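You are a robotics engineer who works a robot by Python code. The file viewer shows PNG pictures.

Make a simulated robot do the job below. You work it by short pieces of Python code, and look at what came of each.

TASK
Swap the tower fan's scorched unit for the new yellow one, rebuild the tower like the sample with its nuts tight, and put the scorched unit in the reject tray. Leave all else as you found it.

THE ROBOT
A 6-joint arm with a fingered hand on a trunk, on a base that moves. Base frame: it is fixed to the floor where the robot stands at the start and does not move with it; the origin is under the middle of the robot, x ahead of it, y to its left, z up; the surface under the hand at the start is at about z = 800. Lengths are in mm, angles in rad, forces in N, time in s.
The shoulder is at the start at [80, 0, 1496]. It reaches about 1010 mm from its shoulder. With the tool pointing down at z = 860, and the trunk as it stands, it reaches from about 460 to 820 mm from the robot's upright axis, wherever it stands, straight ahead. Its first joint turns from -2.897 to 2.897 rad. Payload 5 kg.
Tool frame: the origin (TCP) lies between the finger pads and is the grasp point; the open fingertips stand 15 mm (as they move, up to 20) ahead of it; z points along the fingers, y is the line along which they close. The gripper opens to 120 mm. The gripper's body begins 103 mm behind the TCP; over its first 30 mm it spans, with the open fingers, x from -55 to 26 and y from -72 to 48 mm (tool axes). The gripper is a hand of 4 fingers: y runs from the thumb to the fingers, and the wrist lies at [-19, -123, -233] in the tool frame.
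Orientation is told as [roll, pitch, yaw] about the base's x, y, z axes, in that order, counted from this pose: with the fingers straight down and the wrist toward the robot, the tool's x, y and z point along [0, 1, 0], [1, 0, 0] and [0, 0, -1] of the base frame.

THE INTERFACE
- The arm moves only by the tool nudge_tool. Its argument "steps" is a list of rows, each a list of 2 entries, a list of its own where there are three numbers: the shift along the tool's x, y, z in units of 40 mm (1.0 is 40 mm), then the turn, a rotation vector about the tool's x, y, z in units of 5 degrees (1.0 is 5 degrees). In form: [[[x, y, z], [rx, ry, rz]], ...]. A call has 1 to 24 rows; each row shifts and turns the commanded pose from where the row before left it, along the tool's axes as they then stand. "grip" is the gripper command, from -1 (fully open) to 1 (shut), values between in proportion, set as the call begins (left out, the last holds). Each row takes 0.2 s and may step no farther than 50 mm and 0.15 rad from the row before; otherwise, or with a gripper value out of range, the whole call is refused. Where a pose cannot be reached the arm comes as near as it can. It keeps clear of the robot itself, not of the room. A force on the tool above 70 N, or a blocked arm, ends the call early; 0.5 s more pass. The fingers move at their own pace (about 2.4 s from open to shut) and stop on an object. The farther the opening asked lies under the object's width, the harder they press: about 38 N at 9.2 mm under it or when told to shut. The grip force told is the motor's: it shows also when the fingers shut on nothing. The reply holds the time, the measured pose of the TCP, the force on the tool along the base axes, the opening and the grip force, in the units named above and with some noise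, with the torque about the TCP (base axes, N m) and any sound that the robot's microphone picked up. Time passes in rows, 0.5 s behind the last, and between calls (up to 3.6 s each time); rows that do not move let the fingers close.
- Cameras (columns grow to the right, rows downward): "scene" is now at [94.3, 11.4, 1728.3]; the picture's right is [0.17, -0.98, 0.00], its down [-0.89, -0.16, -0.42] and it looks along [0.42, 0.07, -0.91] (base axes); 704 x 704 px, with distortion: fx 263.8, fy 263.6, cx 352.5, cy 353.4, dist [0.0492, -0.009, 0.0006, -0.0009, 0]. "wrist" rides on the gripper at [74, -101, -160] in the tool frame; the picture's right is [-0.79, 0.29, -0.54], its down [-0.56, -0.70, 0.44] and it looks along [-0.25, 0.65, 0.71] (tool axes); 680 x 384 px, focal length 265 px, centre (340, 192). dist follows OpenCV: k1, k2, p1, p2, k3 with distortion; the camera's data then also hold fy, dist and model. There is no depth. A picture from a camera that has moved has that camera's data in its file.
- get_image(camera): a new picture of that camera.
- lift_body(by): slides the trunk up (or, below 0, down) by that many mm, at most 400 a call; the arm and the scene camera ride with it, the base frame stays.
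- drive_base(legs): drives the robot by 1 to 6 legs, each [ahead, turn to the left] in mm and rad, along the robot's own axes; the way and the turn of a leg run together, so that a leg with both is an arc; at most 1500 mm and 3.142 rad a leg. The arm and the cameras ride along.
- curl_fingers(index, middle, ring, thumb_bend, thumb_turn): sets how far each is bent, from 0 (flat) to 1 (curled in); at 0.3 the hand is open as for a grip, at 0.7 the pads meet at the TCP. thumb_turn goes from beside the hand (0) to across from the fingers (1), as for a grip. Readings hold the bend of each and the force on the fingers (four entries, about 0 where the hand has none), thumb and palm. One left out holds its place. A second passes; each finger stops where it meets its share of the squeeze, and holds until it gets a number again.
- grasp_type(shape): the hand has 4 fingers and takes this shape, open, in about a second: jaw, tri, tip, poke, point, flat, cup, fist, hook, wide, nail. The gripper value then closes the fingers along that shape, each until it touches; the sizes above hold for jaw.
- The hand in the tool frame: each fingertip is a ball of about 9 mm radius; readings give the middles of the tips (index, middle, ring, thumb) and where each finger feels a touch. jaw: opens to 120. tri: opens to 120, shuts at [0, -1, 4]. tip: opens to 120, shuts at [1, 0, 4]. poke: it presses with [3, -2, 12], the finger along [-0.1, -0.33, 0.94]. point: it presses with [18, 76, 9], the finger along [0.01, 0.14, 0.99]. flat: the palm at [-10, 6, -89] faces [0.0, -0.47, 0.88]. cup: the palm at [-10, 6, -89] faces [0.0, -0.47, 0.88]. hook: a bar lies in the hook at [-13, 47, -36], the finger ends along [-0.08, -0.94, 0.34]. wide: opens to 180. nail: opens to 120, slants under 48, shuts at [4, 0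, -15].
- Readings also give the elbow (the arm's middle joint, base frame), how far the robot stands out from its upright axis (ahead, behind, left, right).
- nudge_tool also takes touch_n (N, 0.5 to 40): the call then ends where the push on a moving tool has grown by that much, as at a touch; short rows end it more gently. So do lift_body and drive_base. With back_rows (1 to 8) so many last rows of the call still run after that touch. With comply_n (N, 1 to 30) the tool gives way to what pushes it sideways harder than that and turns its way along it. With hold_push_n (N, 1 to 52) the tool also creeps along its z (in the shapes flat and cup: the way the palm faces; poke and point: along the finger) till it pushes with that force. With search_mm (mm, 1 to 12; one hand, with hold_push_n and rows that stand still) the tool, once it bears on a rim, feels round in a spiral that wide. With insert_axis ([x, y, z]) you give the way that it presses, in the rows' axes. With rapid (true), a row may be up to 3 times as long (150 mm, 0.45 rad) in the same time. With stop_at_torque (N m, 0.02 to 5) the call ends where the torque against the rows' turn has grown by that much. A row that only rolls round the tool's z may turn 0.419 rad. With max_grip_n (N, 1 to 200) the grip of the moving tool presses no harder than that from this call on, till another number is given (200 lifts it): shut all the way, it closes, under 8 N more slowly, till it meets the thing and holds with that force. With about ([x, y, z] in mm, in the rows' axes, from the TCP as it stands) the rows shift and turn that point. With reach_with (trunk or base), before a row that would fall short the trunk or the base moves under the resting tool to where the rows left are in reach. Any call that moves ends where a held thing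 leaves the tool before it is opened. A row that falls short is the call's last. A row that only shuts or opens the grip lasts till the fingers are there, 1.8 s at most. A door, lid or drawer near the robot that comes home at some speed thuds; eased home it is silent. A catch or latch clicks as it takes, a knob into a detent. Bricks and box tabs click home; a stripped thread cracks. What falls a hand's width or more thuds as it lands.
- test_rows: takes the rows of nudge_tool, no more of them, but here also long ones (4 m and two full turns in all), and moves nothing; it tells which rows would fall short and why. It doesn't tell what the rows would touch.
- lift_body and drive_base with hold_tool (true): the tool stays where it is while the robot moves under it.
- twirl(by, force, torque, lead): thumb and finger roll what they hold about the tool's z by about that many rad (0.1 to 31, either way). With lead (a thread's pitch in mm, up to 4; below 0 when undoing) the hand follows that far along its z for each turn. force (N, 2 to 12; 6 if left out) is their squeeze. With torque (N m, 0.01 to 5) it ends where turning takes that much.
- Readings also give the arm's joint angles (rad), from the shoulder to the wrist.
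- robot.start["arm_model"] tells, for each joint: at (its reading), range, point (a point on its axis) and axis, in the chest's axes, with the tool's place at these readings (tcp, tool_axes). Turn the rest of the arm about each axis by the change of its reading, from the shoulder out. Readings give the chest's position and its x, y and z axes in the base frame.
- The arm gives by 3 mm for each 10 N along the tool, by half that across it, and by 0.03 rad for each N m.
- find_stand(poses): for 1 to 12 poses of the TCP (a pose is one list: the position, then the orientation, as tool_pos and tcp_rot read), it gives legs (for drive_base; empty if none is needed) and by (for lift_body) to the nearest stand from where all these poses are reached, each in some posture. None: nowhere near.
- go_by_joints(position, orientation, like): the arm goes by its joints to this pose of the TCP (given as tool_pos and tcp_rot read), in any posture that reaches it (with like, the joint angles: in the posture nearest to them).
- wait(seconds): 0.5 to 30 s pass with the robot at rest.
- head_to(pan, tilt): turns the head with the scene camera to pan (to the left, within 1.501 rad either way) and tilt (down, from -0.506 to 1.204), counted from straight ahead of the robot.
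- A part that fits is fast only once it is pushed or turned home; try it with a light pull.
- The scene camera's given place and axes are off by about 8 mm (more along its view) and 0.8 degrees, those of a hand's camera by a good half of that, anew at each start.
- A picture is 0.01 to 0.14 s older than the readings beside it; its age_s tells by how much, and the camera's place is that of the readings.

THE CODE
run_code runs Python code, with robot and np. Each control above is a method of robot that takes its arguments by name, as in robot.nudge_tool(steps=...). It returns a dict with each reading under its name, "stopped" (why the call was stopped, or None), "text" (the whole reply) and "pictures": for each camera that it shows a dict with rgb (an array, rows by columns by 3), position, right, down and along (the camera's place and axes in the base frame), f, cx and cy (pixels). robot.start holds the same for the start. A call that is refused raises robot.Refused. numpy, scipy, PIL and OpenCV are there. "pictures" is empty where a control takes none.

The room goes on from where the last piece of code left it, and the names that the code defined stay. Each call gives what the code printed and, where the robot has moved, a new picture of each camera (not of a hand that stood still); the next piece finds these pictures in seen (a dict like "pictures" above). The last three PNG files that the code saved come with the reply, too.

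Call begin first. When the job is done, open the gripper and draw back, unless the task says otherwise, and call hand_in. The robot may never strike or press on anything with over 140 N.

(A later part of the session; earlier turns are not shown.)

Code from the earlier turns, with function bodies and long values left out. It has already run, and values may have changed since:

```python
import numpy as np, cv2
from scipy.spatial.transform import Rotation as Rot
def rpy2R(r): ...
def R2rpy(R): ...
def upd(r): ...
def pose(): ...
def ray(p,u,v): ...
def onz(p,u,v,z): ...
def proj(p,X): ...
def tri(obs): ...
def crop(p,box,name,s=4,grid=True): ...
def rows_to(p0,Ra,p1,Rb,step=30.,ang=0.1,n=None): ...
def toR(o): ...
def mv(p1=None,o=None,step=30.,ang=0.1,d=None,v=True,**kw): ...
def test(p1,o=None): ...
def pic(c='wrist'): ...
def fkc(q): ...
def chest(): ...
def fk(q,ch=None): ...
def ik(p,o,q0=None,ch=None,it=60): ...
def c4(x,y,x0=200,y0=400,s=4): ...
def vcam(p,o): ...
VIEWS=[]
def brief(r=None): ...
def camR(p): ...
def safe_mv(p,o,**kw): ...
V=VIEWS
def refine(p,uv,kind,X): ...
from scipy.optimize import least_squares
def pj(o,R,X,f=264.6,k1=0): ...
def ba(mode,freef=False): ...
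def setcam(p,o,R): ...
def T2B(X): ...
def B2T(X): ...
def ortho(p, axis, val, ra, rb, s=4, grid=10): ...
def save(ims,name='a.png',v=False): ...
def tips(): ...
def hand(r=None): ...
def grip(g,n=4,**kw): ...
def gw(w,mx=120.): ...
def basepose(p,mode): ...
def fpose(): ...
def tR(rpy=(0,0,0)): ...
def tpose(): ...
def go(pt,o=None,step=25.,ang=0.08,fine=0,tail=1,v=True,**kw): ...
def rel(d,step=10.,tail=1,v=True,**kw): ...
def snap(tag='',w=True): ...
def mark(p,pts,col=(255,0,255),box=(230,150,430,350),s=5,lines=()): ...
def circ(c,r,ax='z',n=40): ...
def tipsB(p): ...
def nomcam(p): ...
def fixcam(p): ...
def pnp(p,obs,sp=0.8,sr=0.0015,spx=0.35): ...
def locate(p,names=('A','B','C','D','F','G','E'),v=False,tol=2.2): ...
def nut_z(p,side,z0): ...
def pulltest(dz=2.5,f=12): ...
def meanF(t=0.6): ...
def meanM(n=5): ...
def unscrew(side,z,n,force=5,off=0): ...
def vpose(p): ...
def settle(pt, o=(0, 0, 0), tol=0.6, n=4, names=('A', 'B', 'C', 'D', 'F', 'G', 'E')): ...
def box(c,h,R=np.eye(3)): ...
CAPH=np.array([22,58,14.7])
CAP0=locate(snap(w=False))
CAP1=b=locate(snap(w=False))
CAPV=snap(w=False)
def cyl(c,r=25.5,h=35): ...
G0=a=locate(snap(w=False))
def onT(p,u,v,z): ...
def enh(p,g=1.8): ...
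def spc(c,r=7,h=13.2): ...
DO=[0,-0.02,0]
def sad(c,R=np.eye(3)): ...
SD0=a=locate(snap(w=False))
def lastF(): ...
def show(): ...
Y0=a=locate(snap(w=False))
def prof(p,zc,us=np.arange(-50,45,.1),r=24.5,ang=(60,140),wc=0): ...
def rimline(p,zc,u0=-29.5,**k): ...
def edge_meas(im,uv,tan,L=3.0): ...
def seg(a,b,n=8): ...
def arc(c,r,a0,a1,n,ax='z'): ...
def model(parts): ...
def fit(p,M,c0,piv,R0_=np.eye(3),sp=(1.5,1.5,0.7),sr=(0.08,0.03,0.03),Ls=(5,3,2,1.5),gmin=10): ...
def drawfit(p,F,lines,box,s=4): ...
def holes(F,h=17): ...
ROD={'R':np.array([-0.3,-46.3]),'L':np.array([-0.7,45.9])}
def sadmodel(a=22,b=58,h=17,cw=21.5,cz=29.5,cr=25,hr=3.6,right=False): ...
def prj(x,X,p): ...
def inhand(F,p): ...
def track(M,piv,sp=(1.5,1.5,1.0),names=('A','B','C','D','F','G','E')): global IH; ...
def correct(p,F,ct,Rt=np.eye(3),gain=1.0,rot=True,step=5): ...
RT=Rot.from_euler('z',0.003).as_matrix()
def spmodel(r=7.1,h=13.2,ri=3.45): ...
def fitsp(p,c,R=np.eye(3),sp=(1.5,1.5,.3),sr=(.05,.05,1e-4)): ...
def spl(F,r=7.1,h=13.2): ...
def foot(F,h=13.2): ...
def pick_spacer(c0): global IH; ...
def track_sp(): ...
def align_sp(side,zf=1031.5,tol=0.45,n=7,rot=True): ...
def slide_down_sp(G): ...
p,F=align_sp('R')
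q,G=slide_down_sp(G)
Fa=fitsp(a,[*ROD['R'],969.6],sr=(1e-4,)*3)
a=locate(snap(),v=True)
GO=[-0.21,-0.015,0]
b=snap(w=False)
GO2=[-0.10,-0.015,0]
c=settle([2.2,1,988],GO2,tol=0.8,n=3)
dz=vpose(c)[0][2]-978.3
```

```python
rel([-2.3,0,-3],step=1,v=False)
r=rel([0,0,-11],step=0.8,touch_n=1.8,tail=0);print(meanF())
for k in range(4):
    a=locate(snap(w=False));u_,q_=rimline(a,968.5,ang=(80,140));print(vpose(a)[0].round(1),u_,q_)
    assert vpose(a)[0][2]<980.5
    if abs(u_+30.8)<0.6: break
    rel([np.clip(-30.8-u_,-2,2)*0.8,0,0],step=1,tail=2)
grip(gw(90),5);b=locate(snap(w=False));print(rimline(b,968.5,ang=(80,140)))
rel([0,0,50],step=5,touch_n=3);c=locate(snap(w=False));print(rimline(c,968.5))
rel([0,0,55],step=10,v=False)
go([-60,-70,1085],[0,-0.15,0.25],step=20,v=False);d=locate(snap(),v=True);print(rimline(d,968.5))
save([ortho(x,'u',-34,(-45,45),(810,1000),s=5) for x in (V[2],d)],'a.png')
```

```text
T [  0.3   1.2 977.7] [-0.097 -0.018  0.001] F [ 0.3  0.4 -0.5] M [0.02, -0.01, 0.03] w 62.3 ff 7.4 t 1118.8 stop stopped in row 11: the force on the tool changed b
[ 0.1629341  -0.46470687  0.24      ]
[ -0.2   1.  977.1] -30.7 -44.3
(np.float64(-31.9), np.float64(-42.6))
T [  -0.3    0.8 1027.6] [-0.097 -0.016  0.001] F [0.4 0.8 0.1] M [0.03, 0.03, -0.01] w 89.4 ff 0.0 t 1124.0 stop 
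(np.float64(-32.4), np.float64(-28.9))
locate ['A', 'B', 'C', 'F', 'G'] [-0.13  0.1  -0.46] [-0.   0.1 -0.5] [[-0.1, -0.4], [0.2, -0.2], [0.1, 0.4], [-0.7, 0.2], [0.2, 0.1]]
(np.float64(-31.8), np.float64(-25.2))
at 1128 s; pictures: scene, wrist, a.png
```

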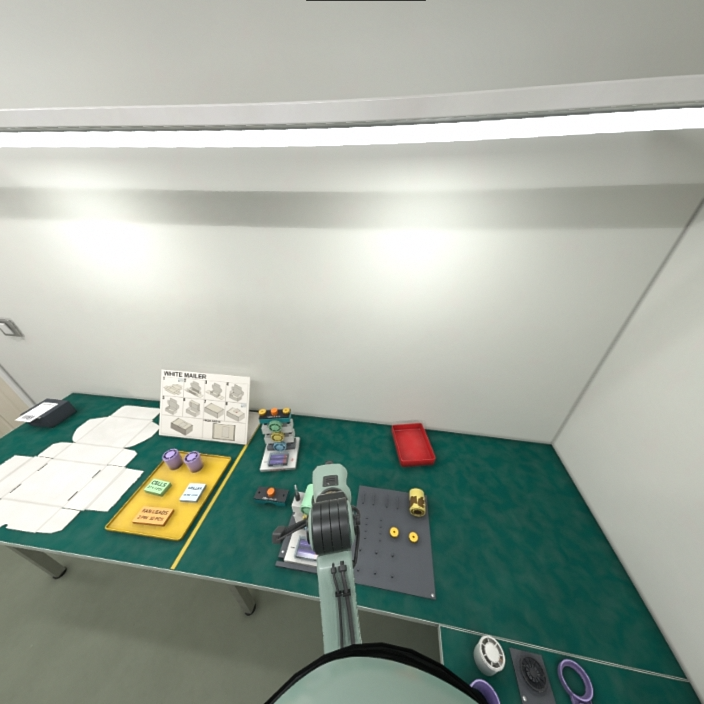

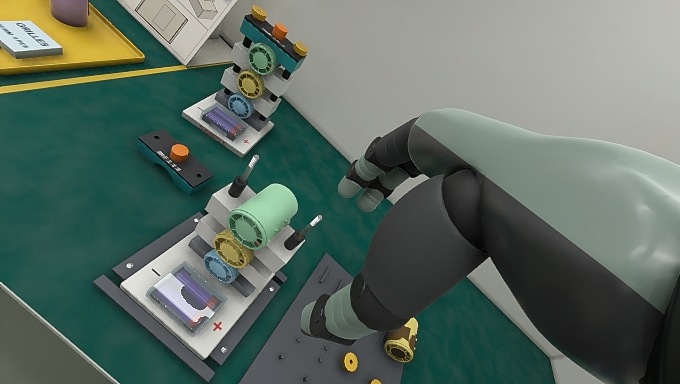

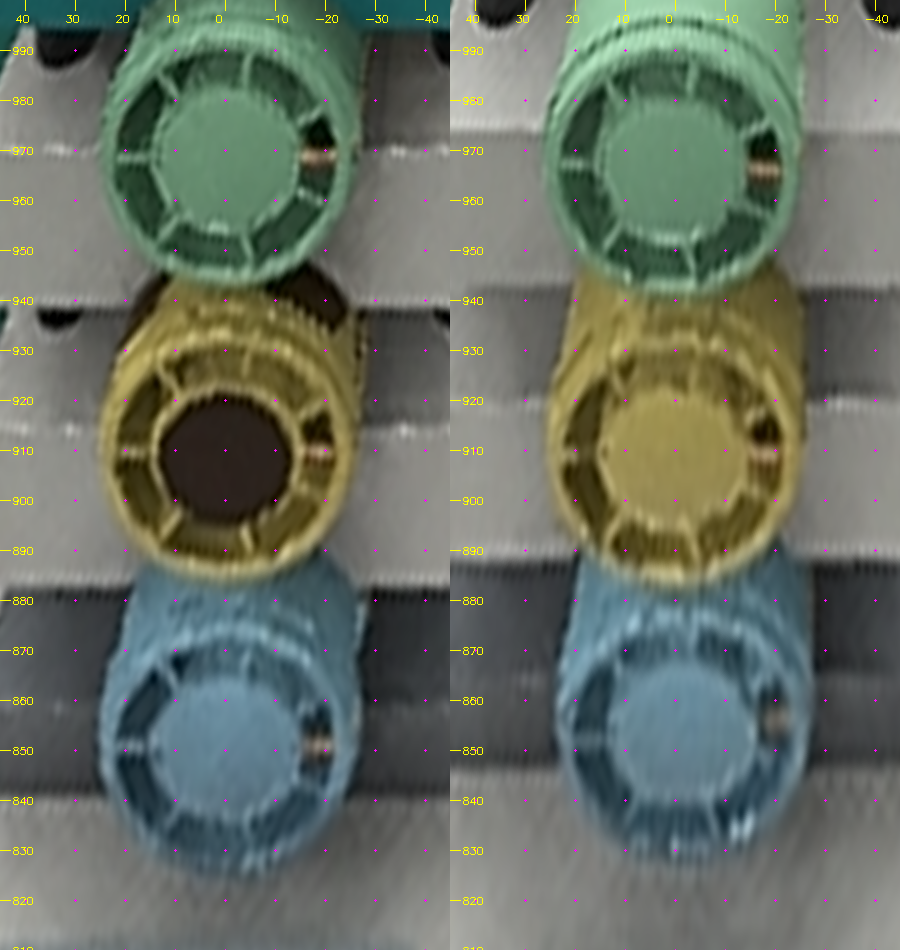

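```python
go([40,120,1085],DO,step=25,v=False);grip(gw(64),3,max_grip_n=200)
go([69,184,885],DO,step=25,fine=1);CB=locate(snap(),v=True);print(vpose(CB))
def capmodel(a=22,b=58,h=14.7,hr=3.6,kr=11,kh=17,right=False):
    P=[seg([a,b,h],[a,20,h],8),seg([a,b,h],[-a,b,h],8),seg([-a,b,h-4.5],[-a,12,h-4.5],8),seg([-a,b,-h],[-a,25,-h],8),seg([-a,b,-h],[-a,b,h-5],4),seg([a,b,-h],[-a,b,-h],6),
       arc([0,46,h],hr,0,330,12),arc([0,0,h+kh],kr,-20,60,6),arc([0,0,h],kr,90,200,6)]
    if right: P+=[arc([0,-46,h],hr,0,330,12),seg([a,-b,h],[0,-b,h],4),seg([a,-25,h],[a,-b,h],6)]
    return model(P)
CM=capmodel()
tl=[]
for x,c0 in ((CB,[67,183,816.5]),(CAPV,[67,183,816.5]),(CAP0,[-.4,0,996.5]),(CAP1,vpose(CAP1)[0]+[-2,0,-12])):
    F=fit(enh(x,1.6),CM,np.array(c0),[0,0,0],sp=(3,3,.5),sr=(.003,.003,.05),gmin=4);print(F['c'].round(2),F['rv'].round(3),F['rms'].round(2),F['n'])
    tl.append(drawfit(enh(x,1.6),F,box(F['c'],CAPH,F['R'])[:1],np.array([220,170,390,300]),3.5))
save([np.hstack(tl[:2]),np.hstack(tl[2:])],v=True)
```

```text
T [ 69.2 183.8 885.1] [ 0.005 -0.022  0.002] F [-0.1  1.  -0.8] M [0.03, -0.04, -0.02] w 63.0 ff 0.1 t 1134.8 stop 
locate [] [0. 0. 0.] [0. 0. 0.] []
(array([ 69.33428935, 183.82778715, 885.12928322]), array([ 0.00417025, -0.02159968,  0.00306988]))
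[ 66.59 183.04 816.58] [ 0.    -0.     0.016] 0.15 66
[ 68.3  183.68 816.75] [ 0.    -0.     0.019] 0.21 66
[ -0.56   0.32 997.96] [-0.001 -0.001 -0.002] 0.3 66
[  -0.74    0.33 1072.53] [ 0.001 -0.002 -0.004] 0.19 66
at 1135 s; pictures: scene, wrist, a.png
```

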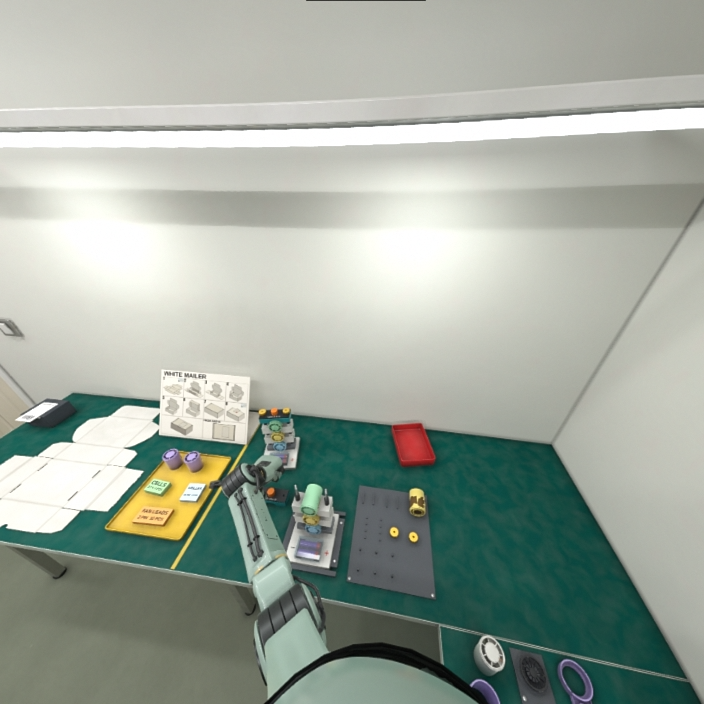

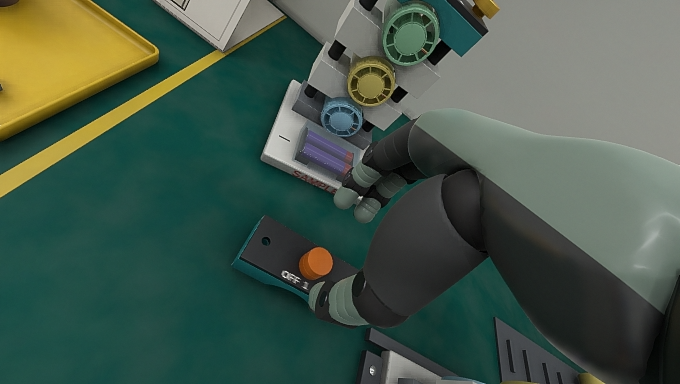

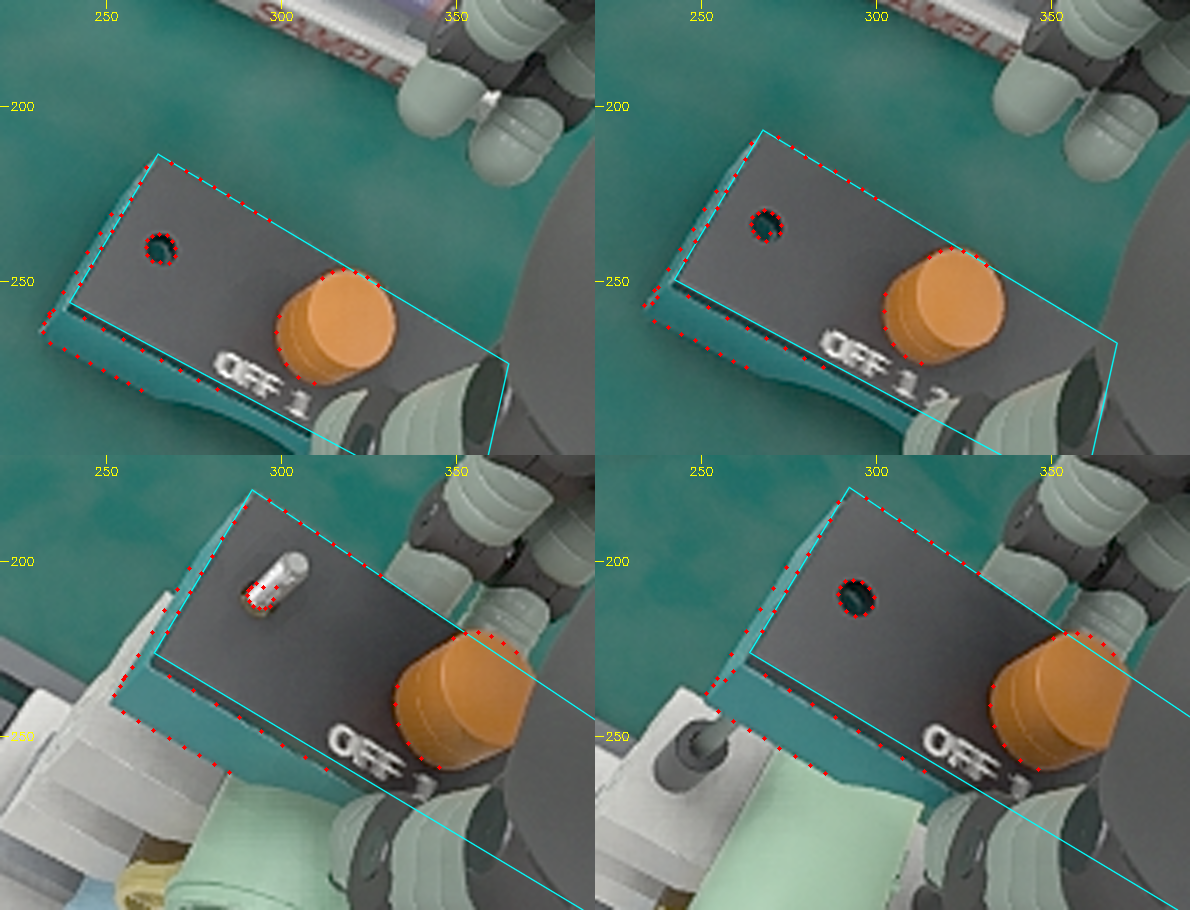

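```python
CO=[0,-0.02,0.012]
go([69.5,183.5,827.5],CO,step=5,touch_n=3,fine=1)
CB2=a=locate(snap(w=False));print(vpose(a))
def capmodel(a=22,b=58,h=14.7,hr=3.6,kr=11,kh=17,t=4.5,right=False):
    P=[seg([a,b,h],[a,20,h],8),seg([a,b,h],[-a,b,h],8),seg([-a,b,h-t],[-a,12,h-t],8),seg([-a,b,-h],[-a,25,-h],8),seg([-a,b,-h],[-a,b,h-5],4),
       arc([0,46,h],hr,0,330,12),arc([0,0,h+kh],kr,-20,60,6),arc([0,0,h],kr,90,200,6)]
    if right: P+=[arc([0,-46,h],hr,0,330,12),seg([a,-b,h],[0,-b,h],4),seg([a,-25,h],[a,-b,h],6)]
    return model(P)
dimc=np.array([22,58,14.7,3.6,11,17,4.5])
sets=[(CB,[66.6,183,816.6],False),(CAPV,[68.3,183.7,816.6],False),(a,[67.3,183.3,816.6],False),(Y0,[67.3,183.3,816.6],True),(SD0,[67.3,183.3,816.6],True)]
xs=[]
for p,c,rt in sets:
    F=fit(enh(p,1.6),capmodel(right=rt),np.array(c),[0,0,0],sp=(3,3,.3),sr=(1e-4,1e-4,.05),gmin=4);xs.append([*F['c'],F['rv'][2]])
xs=np.array(xs)
for L in (2,1.5):
    ms=[]
    for (p,c,rt),x in zip(sets,xs):
        X,D=capmodel(*dimc,right=rt);uv=prj(x,X,p);q,n,g=edge_meas(cv2.GaussianBlur(enh(p,1.6)['rgb'].astype(np.float32),(0,0),0.6),uv,prj(x,X+.1*D,p)-uv,L);ms.append((q,n,g>4))
    def res(v):
        r=[]
        for (p,c,rt),x,(q,n,ok) in zip(sets,v[7:].reshape(-1,4),ms):
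            r+=list((((prj(x,capmodel(*v[:7],right=rt)[0],p)-q)*n).sum(1)[ok])/.3)+[(x[2]-v[2]-802)/.7]
        return np.array(r)
    s=least_squares(res,np.r_[dimc,xs.ravel()],loss='cauchy');dimc=s.x[:7];xs=s.x[7:].reshape(-1,4)
print(dimc.round(2),xs.round(3),np.median(np.abs(s.fun))*.3)
CM=capmodel(*dimc)
def fitc(p,c,R=np.eye(3),sp=(1.5,1.5,.7)): return fit(enh(p,1.6),CM,np.array(c,float),[0,0,8],R,sp=sp,sr=(.04,.03,.03),Ls=(3,2,1.5),gmin=4)
for x,c0 in ((a,xs[2,:3]),(CAP0,[-.4,0,997.5]),(CAP1,vpose(CAP1)[0]+[-2,0,-11])):
    F=fitc(x,c0);print(F['c'].round(2),F['rv'].round(3),F['rms'].round(2),holes(F,dimc[2]),(F['c']-vpose(x)[0]).round(1))
grip(1,8,max_grip_n=9);show();b=locate(snap(w=False));F=fitc(b,xs[2,:3]);IH=inhand(F,b);print(F['c'].round(2),F['rv'].round(3),F['rms'].round(2),(F['c']-vpose(b)[0]).round(1))
```

```text
T [ 69.6 182.  827. ] [-0.004 -0.021  0.017] F [-0.2 -0.3  0.1] M [0.01, -0.04, -0.03] w 63.0 ff 0.0 t 1138.6 stop 
(array([ 69.80698643, 182.51945947, 826.74066173]), array([-0.00394166, -0.02132523,  0.01777046]))
[22.09 58.11 14.4   3.7  11.64 18.6   4.65] [[ 66.728 182.804 816.926   0.019]
 [ 67.8   183.531 818.131   0.02 ]
 [ 66.519 182.714 816.97    0.02 ]
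 [ 67.793 183.37  816.108   0.018]
 [ 67.977 183.69  815.56    0.018]] 0.1245719300245029
[ 66.26 182.43 817.33] [-0.015 -0.002  0.01 ] 0.12 [array([ 65.83, 228.2 , 802.23]), array([ 66.74, 136.22, 803.64])] [-3.5 -0.1 -9.4]
[ -0.93   0.15 998.35] [-0.     0.006 -0.007] 0.22 [array([ -0.7 ,  46.14, 983.95]), array([ -1.32, -45.86, 983.97])] [ -1.9   0.1 -10.1]
[  -0.51    0.59 1071.61] [ 0.03  -0.001  0.002] 0.19 [array([  -0.59,   47.  , 1058.58]), array([  -0.41,  -44.96, 1055.86])] [-2.5  0.8 -8.9]
T [ 69.8 182.5 827.1] [-0.003 -0.023  0.018] F [ 0.1 -0.   0.2] M [0.03, -0.02, -0.03] w 37.7 ff 9.0 t 1141.2 stop 
[ 67.52 182.87 817.55] [-0.017  0.002 -0.001] 0.13 [-2.5  0.1 -9.3]
at 1141 s; pictures: scene, wrist
```

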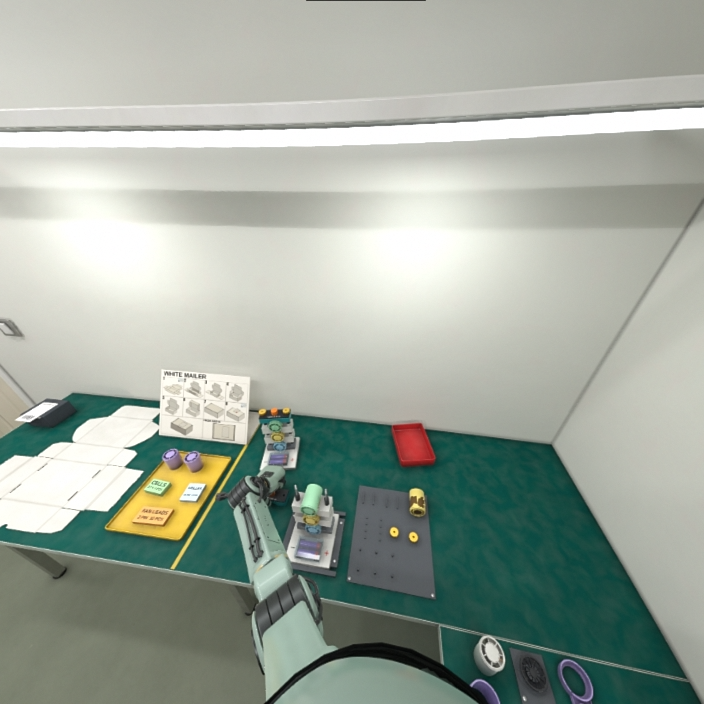

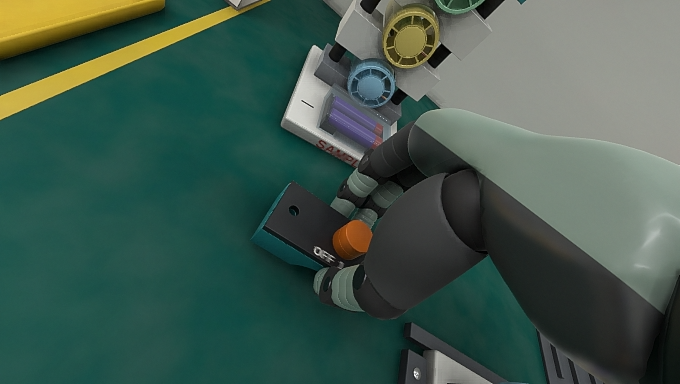

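```python
def fitc(p,c,R=np.eye(3),sp=(1.5,1.5,.4),sr=(.004,.015,.03)): return fit(enh(p,1.6),CM,np.array(c,float),[0,0,6],R,sp=sp,sr=sr,Ls=(3,2,1.5),gmin=4)
F=fitc(b,xs[2,:3],sr=(1e-4,.01,.03));IH=inhand(F,b);print(F['c'].round(2),F['rv'].round(3),F['rms'].round(2))
def trackc():
    p=locate(snap(w=False));t,o=vpose(p);R=rpy2R(o);F=fitc(p,t+R@IH[0],R@IH[1]);print('cap',F['c'].round(2),F['rv'].round(3),F['rms'].round(2),holes(F,14.4));return p,F
rel([0,0,10],step=3,v=False)
go([65,183,1075],CO,step=25,v=False)
go([2,0,1075],CO,step=20)
p,F=trackc()
for k in range(5):
    correct(p,F,[-0.5,-0.1,1047.5],RT,gain=1 if k==0 else 0.7,rot=k<2);p,F=trackc()
    if k>0 and np.linalg.norm(F['c'][:2]-[-0.5,-0.1])<0.45: break
save(drawfit(enh(p,1.6),F,box(F['c'],CAPH,F['R'])[:1],np.array([230,170,390,320]),5))
```

```text
[ 67.88 183.2  817.07] [-0.     0.     0.011] 0.15
T [  -0.6    0.5 1073.1] [ 0.001 -0.019  0.011] F [-0.4  0.5 -0.9] M [-0.03, -0.03, 0.0] w 37.7 ff 9.4 t 1147.3 stop 
cap [  -2.38    1.54 1063.63] [0.003 0.011 0.02 ] 0.17 [array([  -3.45,   47.57, 1049.38]), array([  -1.63,  -44.41, 1049.07])]
cap [  -0.06   -0.1  1048.19] [0.057 0.006 0.008] 0.17 [array([  -0.5 ,   46.64, 1036.42]), array([   0.19,  -45.21, 1031.2 ])]
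cap [  -1.28    0.34 1048.01] [ 0.005 -0.004 -0.006] 0.28 [array([  -0.96,   46.41, 1033.83]), array([  -1.48,  -45.59, 1033.39])]
cap [  -1.28    0.29 1048.02] [ 0.008 -0.005 -0.003] 0.23 [array([  -1.05,   46.41, 1033.99]), array([  -1.37,  -45.59, 1033.25])]
cap [  -0.05   -0.46 1047.47] [ 0.003 -0.003 -0.008] 0.2 [array([   0.38,   45.58, 1033.21]), array([  -0.4 ,  -46.41, 1032.93])]
cap [   0.04   -0.31 1047.47] [ 0.004 -0.004 -0.009] 0.2 [array([   0.49,   45.74, 1033.24]), array([  -0.32,  -46.25, 1032.9 ])]
at 1151 s; pictures: scene, wrist, a.png
```

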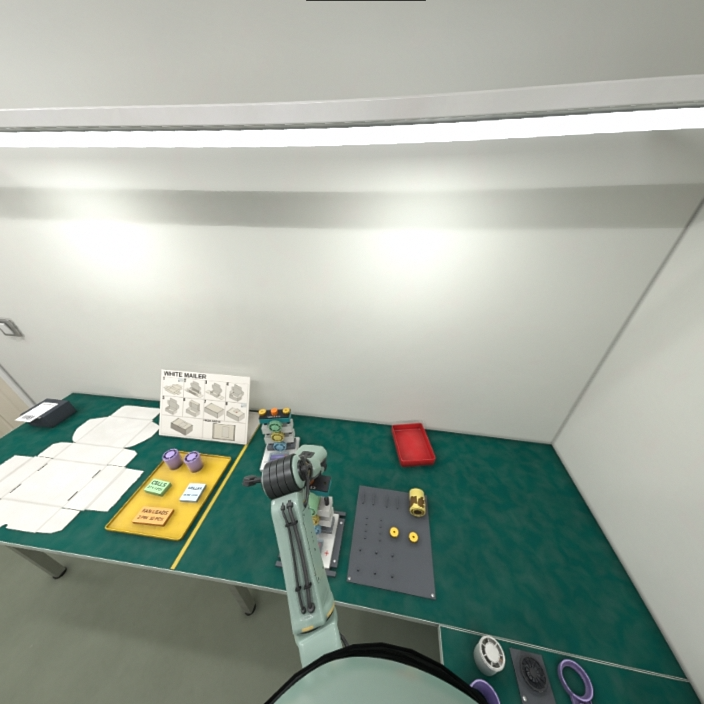

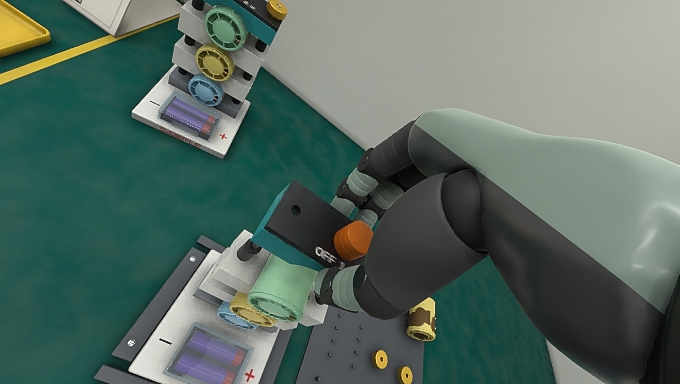

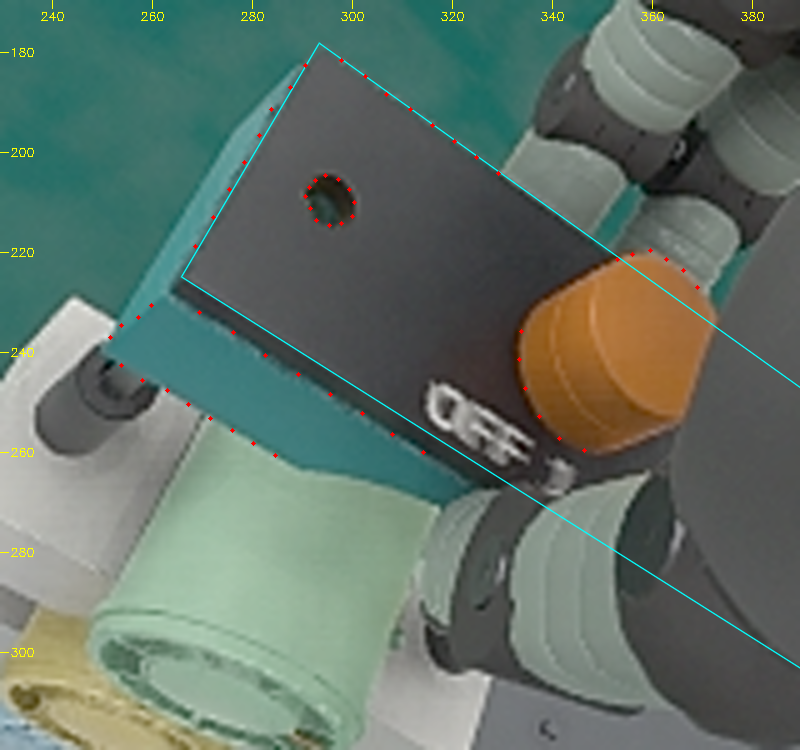

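```python
for x in [b]+VIEWS[-6:]:
    t,o=vpose(x);R=rpy2R(o)
    for sr in [(.2,.03,.03)]:
        G=fitc(x,t+R@IH[0],R@IH[1],sr=sr,sp=(2,2,.7));print(o.round(3),G['c'].round(2),G['rv'].round(3),G['rms'].round(2),holes(G,14.4),Rot.from_matrix(inhand(G,x)[1]@IH[1].T).as_rotvec().round(3))
save([crop(enh(x,1.6),(240,170,385,290),'t.jpg',4) for x in (b,p)])
```

```text
[-0.003 -0.022  0.018] [ 67.56 182.87 817.51] [-0.017  0.002 -0.   ] 0.12 [array([ 67.55, 228.62, 802.32]), array([ 67.52, 136.63, 803.91])] [ 0.002 -0.018  0.011]
[ 0.001 -0.018  0.01 ] [  -2.64    1.36 1064.01] [-0.007  0.012  0.013] 0.14 [array([  -3.41,   47.25, 1049.29]), array([  -2.21,  -44.74, 1049.95])] [ 0.008 -0.011 -0.01 ]
[ 0.002 -0.026  0.002] [  -0.08    0.01 1048.17] [0.062 0.008 0.01 ] 0.17 [array([  -0.66,   46.8 , 1036.63]), array([   0.27,  -45.02, 1030.95])] [ 0.011  0.057 -0.014]
[-0.039 -0.033 -0.008] [  -1.24    0.5  1047.9 ] [ 0.013 -0.003 -0.001] 0.25 [array([  -1.14,   46.68, 1034.08]), array([  -1.26,  -45.31, 1032.92])] [ 0.008  0.049 -0.013]
[-0.038 -0.034 -0.007] [  -1.26    0.43 1047.92] [ 0.015 -0.003 -0.   ] 0.23 [array([  -1.21,   46.64, 1034.2 ]), array([  -1.23,  -45.35, 1032.85])] [ 0.008  0.05  -0.013]
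[-0.038 -0.032 -0.007] [   0.08   -0.29 1047.23] [ 0.012 -0.002 -0.003] 0.17 [array([   0.27,   45.88, 1033.39]), array([  -0.03,  -46.11, 1032.26])] [ 0.008  0.048 -0.011]
[-0.038 -0.033 -0.007] [   0.12   -0.15 1047.32] [ 0.011 -0.003 -0.004] 0.19 [array([   0.34,   46.01, 1033.45]), array([  -0.03,  -45.99, 1032.4 ])] [ 0.008  0.047 -0.01 ]
at 1151 s; pictures: a.png
```

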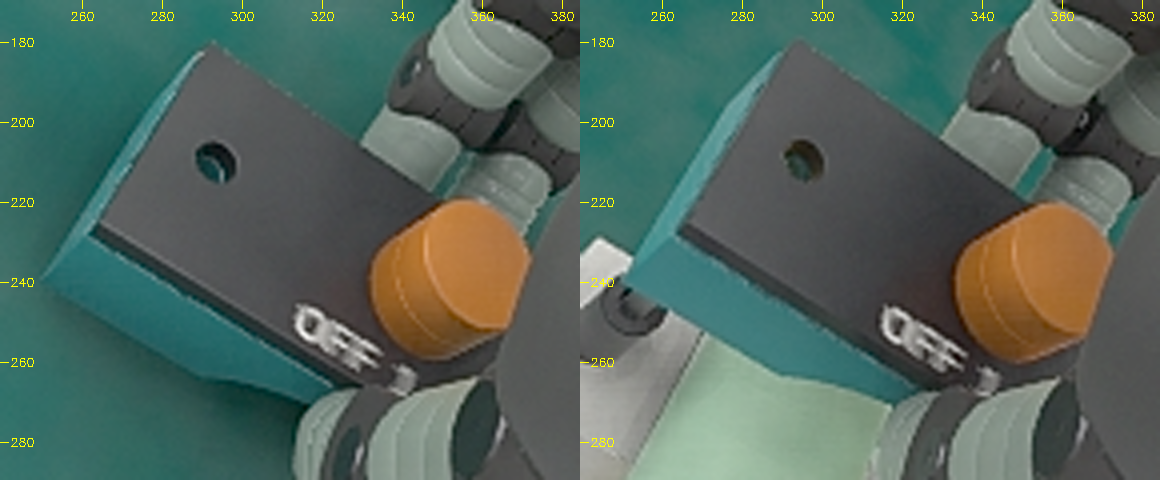

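```python
IH=inhand(G,p)
def trackc():
    global IH
    p=locate(snap(w=False));t,o=vpose(p);R=rpy2R(o);F=fitc(p,t+R@IH[0],R@IH[1],sr=(.05,.02,.03));print('cap',F['c'].round(2),F['rv'].round(3),F['rms'].round(2),holes(F,14.4),'tcp',t.round(1))
    if F['rms']<.3: IH=inhand(F,p)
    return p,F
rel([-0.6,0,-1.5],step=1,v=False);p,F=trackc()
r=rel([0,0,-11],step=0.7,touch_n=1.5,tail=0);print(meanF())
p,F=trackc()
save(drawfit(enh(p,1.6),F,box(F['c'],CAPH,F['R'])[:1],np.array([230,170,390,320]),5))
```

```text
cap [  -1.09   -0.63 1046.23] [ 0.01  -0.004 -0.004] 0.19 [array([  -0.86,   45.51, 1032.28]), array([  -1.21,  -46.49, 1031.38])] tcp [   1.9   -1.2 1054.6]
T [   1.8   -2.  1043.6] [-0.037 -0.031 -0.007] F [-1.2 -0.1 -0.9] M [0.02, 0.03, 0.05] w 38.2 ff 8.9 t 1154.9 stop 
[-0.12736866  0.53205002 -0.9       ]
cap [  -0.8    -0.12 1035.68] [ 0.044 -0.004  0.001] 0.35 [array([  -0.78,   46.47, 1023.32]), array([  -0.71,  -45.44, 1019.27])] tcp [   2.5   -1.8 1043.8]
at 1156 s; pictures: scene, wrist, a.png
```

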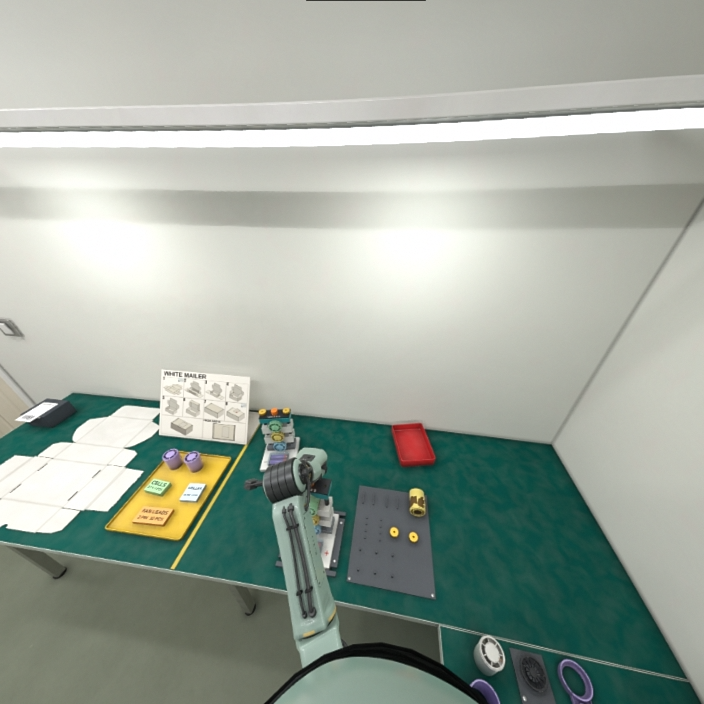

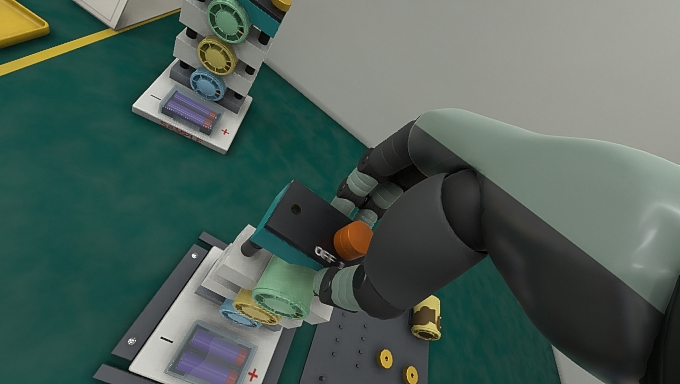

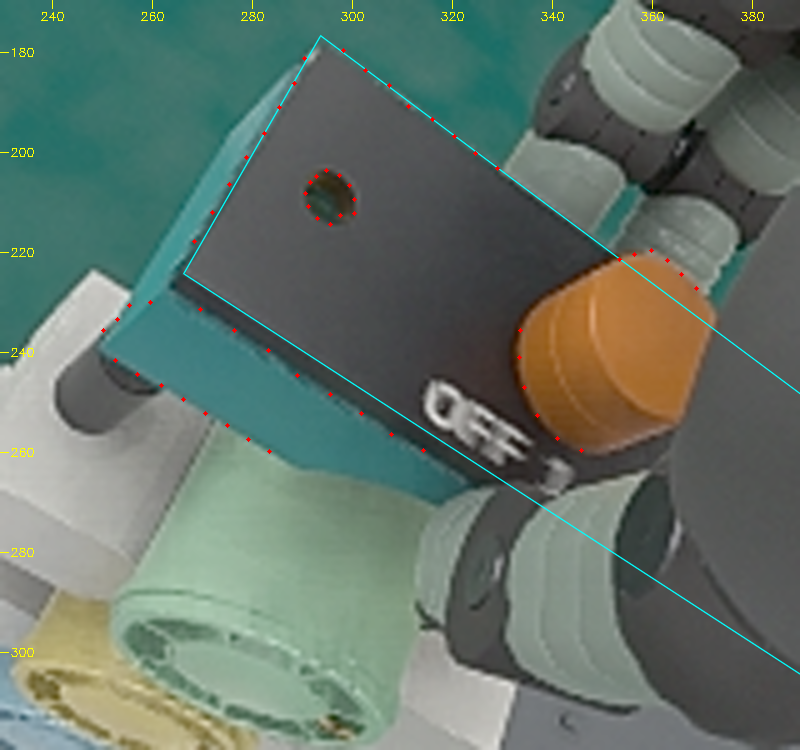

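```python
for k in range(3):
    f=lastF();d=np.clip(np.where(np.abs(f[:2])>0.5,f[:2]*0.7,0),-1,1)
    r=rel([d[0],d[1],-11],step=1.5,tail=3,touch_n=2.5);p,F=trackc()
    if r['stopped']: break
if not r['stopped']:
    r=rel([0,0,-8],step=0.7,touch_n=1.8,tail=0);print(meanF());p,F=trackc()
save([crop(enh(x,1.4),(240,170,385,330),'t.jpg',4) for x in (CAP0,p)])
```

```text
T [   2.2   -1.4 1035.9] [-0.038 -0.034 -0.006] F [ 0.6 -1.  -0.8] M [-0.01, -0.03, 0.0] w 38.2 ff 9.3 t 1157.6 stop stopped in row 8: the force on the tool changed by
cap [  -2.45    0.68 1029.33] [ 0.041 -0.004 -0.002] 0.24 [array([  -2.32,   47.23, 1016.84]), array([  -2.49,  -44.69, 1013.06])] tcp [   2.3   -1.4 1035.5]
at 1158 s; pictures: scene, wrist, a.png
```

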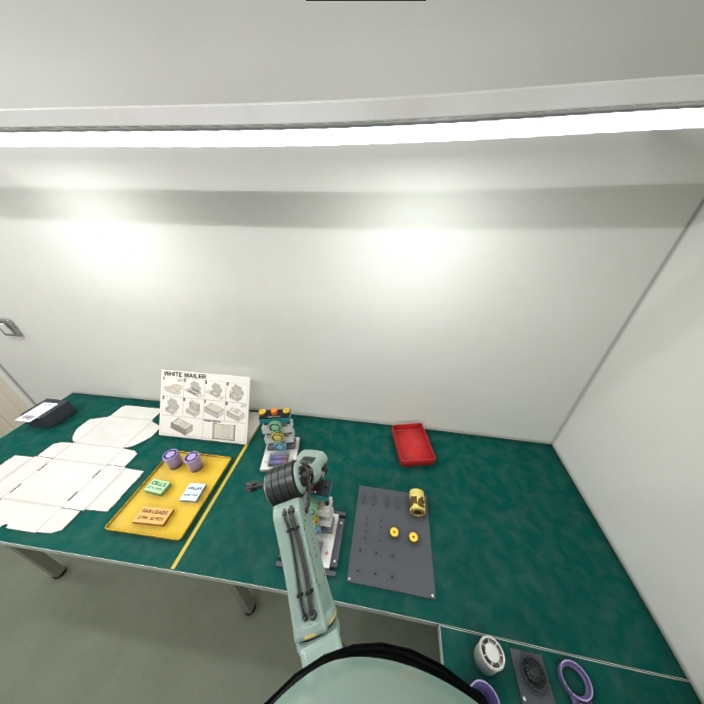

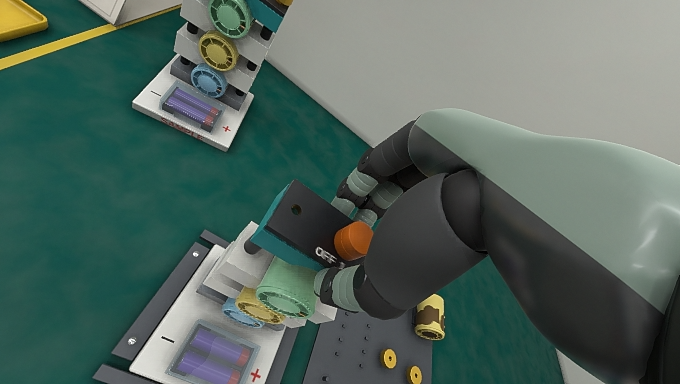

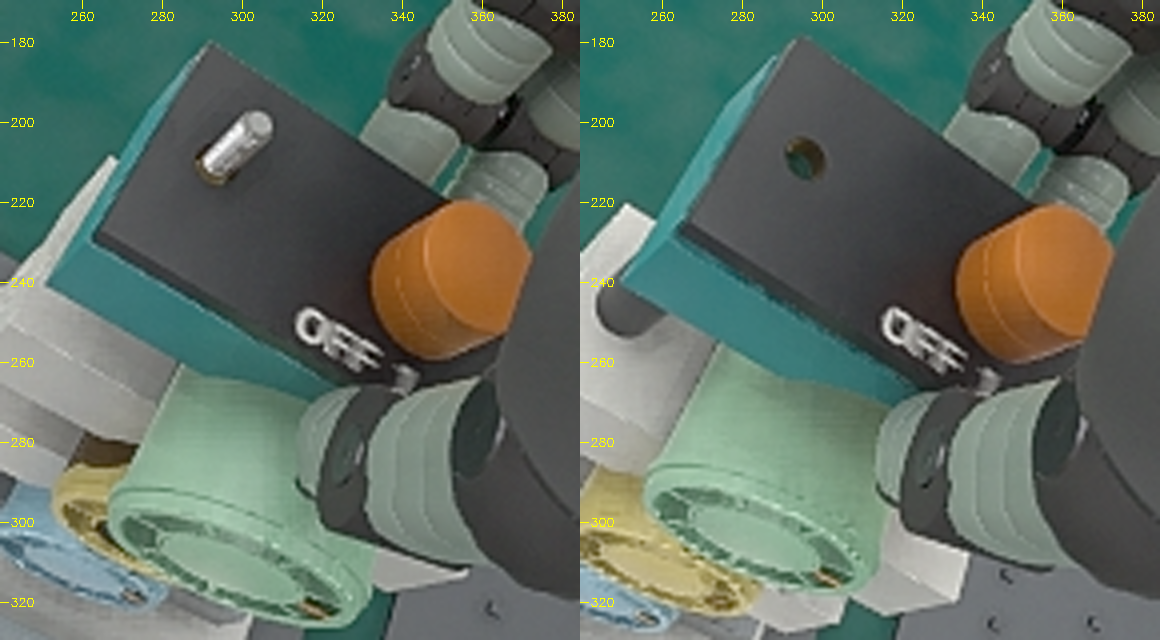

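```python
print(meanF())
for k in range(5):
    f=lastF();d=np.clip(np.where(np.abs(f[:2])>0.5,f[:2]*0.7,0),-1,1)
    r=rel([d[0],d[1],-4],step=1,tail=3,touch_n=4)
    if r['stopped'] or lastF()[2]>1.5: break
p,F=trackc()
save([crop(enh(x,1.4),(240,170,385,330),'t.jpg',4) for x in (CAP0,p)])
```

```text
[-0.08701973 -0.083232   -0.71      ]
T [   1.6   -1.8 1030.6] [-0.039 -0.031 -0.007] F [-0.4  0.  -0.5] M [-0.01, -0.01, 0.03] w 37.3 ff 9.2 t 1159.8 stop 
T [   2.3   -1.9 1027.4] [-0.038 -0.031 -0.007] F [-0.9 -0.  -0.4] M [0.0, 0.08, 0.06] w 36.7 ff 9.3 t 1161.4 stop 
T [   1.3   -1.4 1023.2] [-0.037 -0.032 -0.006] F [-0.6  0.2 -0.5] M [0.0, 0.04, 0.04] w 36.7 ff 8.4 t 1163.2 stop 
T [   1.4   -2.  1020.6] [-0.038 -0.034 -0.007] F [ 0.1  0.7 -0.4] M [0.0, 0.04, -0.01] w 37.1 ff 8.9 t 1165.0 stop 
T [   1.2   -2.1 1015. ] [-0.038 -0.031 -0.009] F [-0.3  0.1 -1. ] M [0.01, 0.04, -0.01] w 37.1 ff 8.7 t 1166.8 stop 
cap [  -2.      0.69 1009.87] [ 0.014 -0.03   0.02 ] 0.35 [array([ -2.49,  46.88, 996.1 ]), array([ -0.66, -45.09, 994.85])] tcp [   2.1   -1.4 1015.3]
at 1167 s; pictures: scene, wrist, a.png
```

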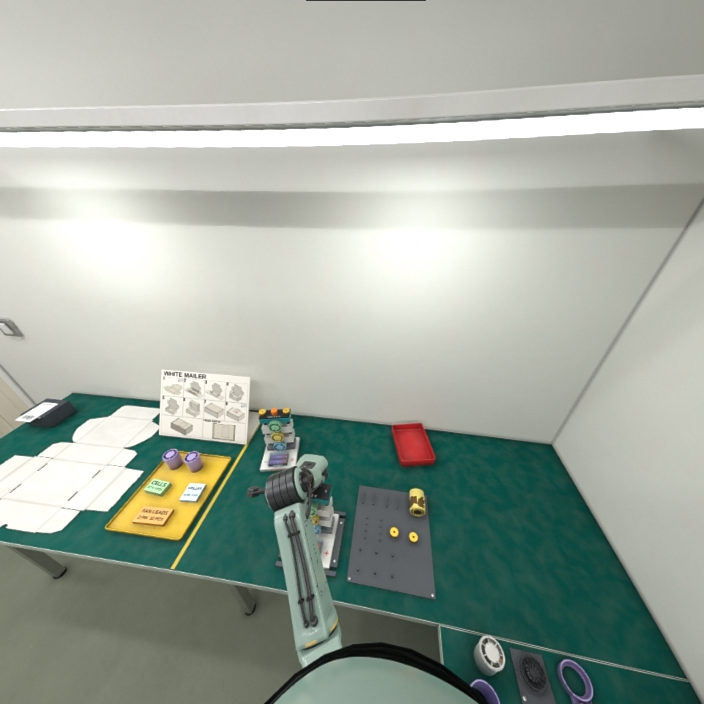

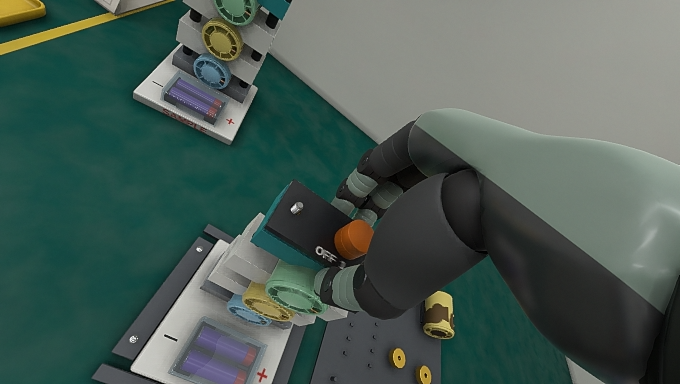

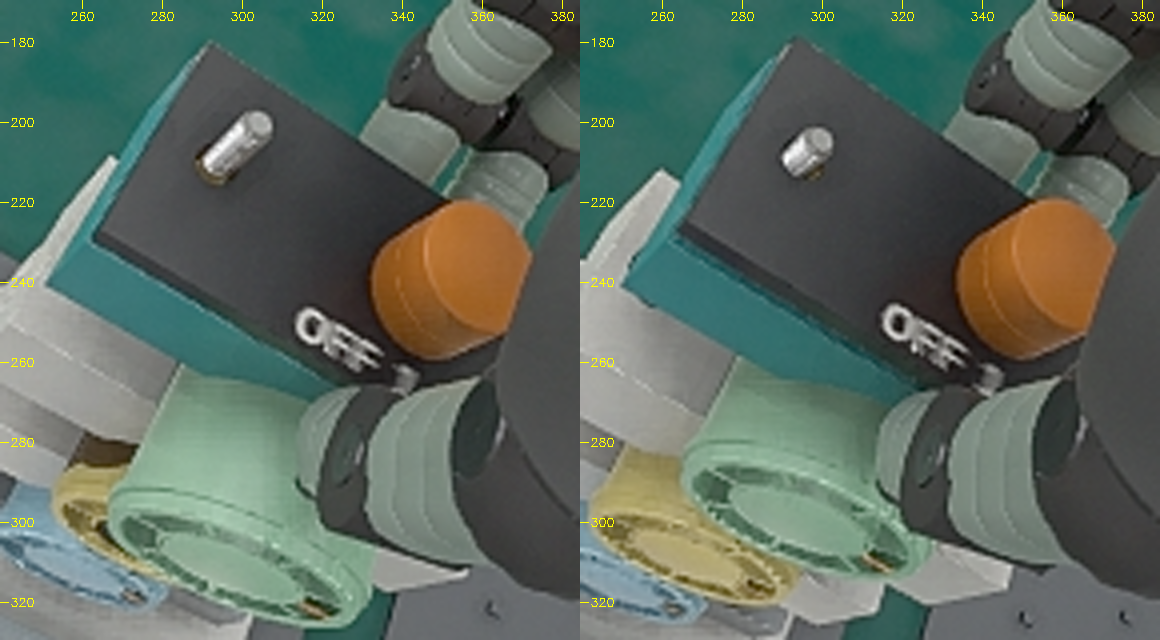

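```python
show()
p=snap()
save([enh(p['rgb']) if False else p['rgb']],'a.png') if False else None
import inspect
```

```text
T [   1.2   -2.1 1015. ] [-0.038 -0.031 -0.009] F [-0.3  0.1 -1. ] M [0.01, 0.04, -0.01] w 37.1 ff 8.7 t 1166.8 stop 
at 1167 s; pictures: scene, wrist
```

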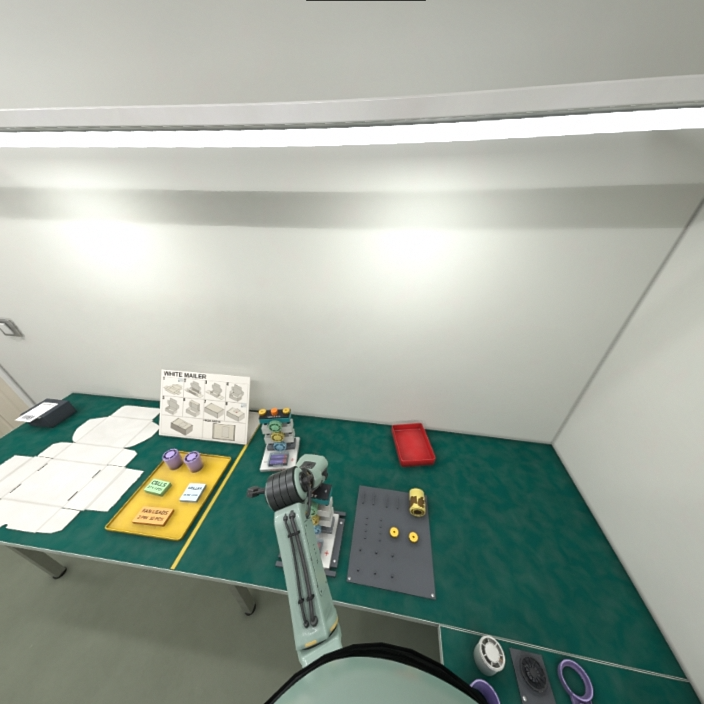

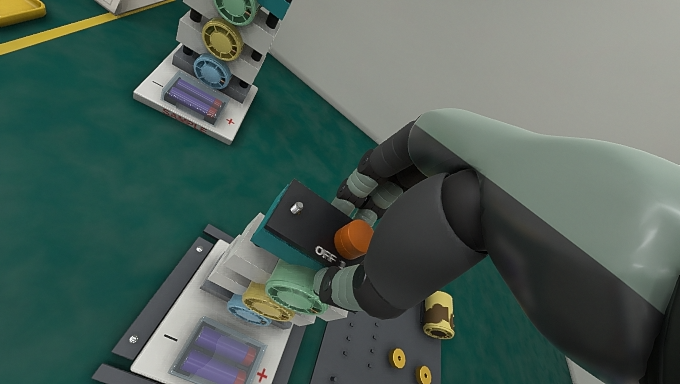

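```python
r=rel([0,0,-12],step=0.7,touch_n=2.0,tail=0)
print(r['stopped'] if r else None)
print(meanF())
p=snap()
crop(p,(220,140,420,340),'a.png',s=4)
```

```text
T [   1.5   -1.8 1008.9] [-0.037 -0.033 -0.008] F [-0.6 -0.5 -0.5] M [0.0, 0.08, 0.0] w 36.7 ff 8.6 t 1170.4 stop stopped in row 13: the force on the tool changed b
stopped in row 13: the force on the tool changed by as much as was asked; the commanded pose now lies on the row's line, as far along as the tool got
[0.1037177  0.04174492 0.42      ]
at 1171 s; pictures: scene, wrist, a.png
```

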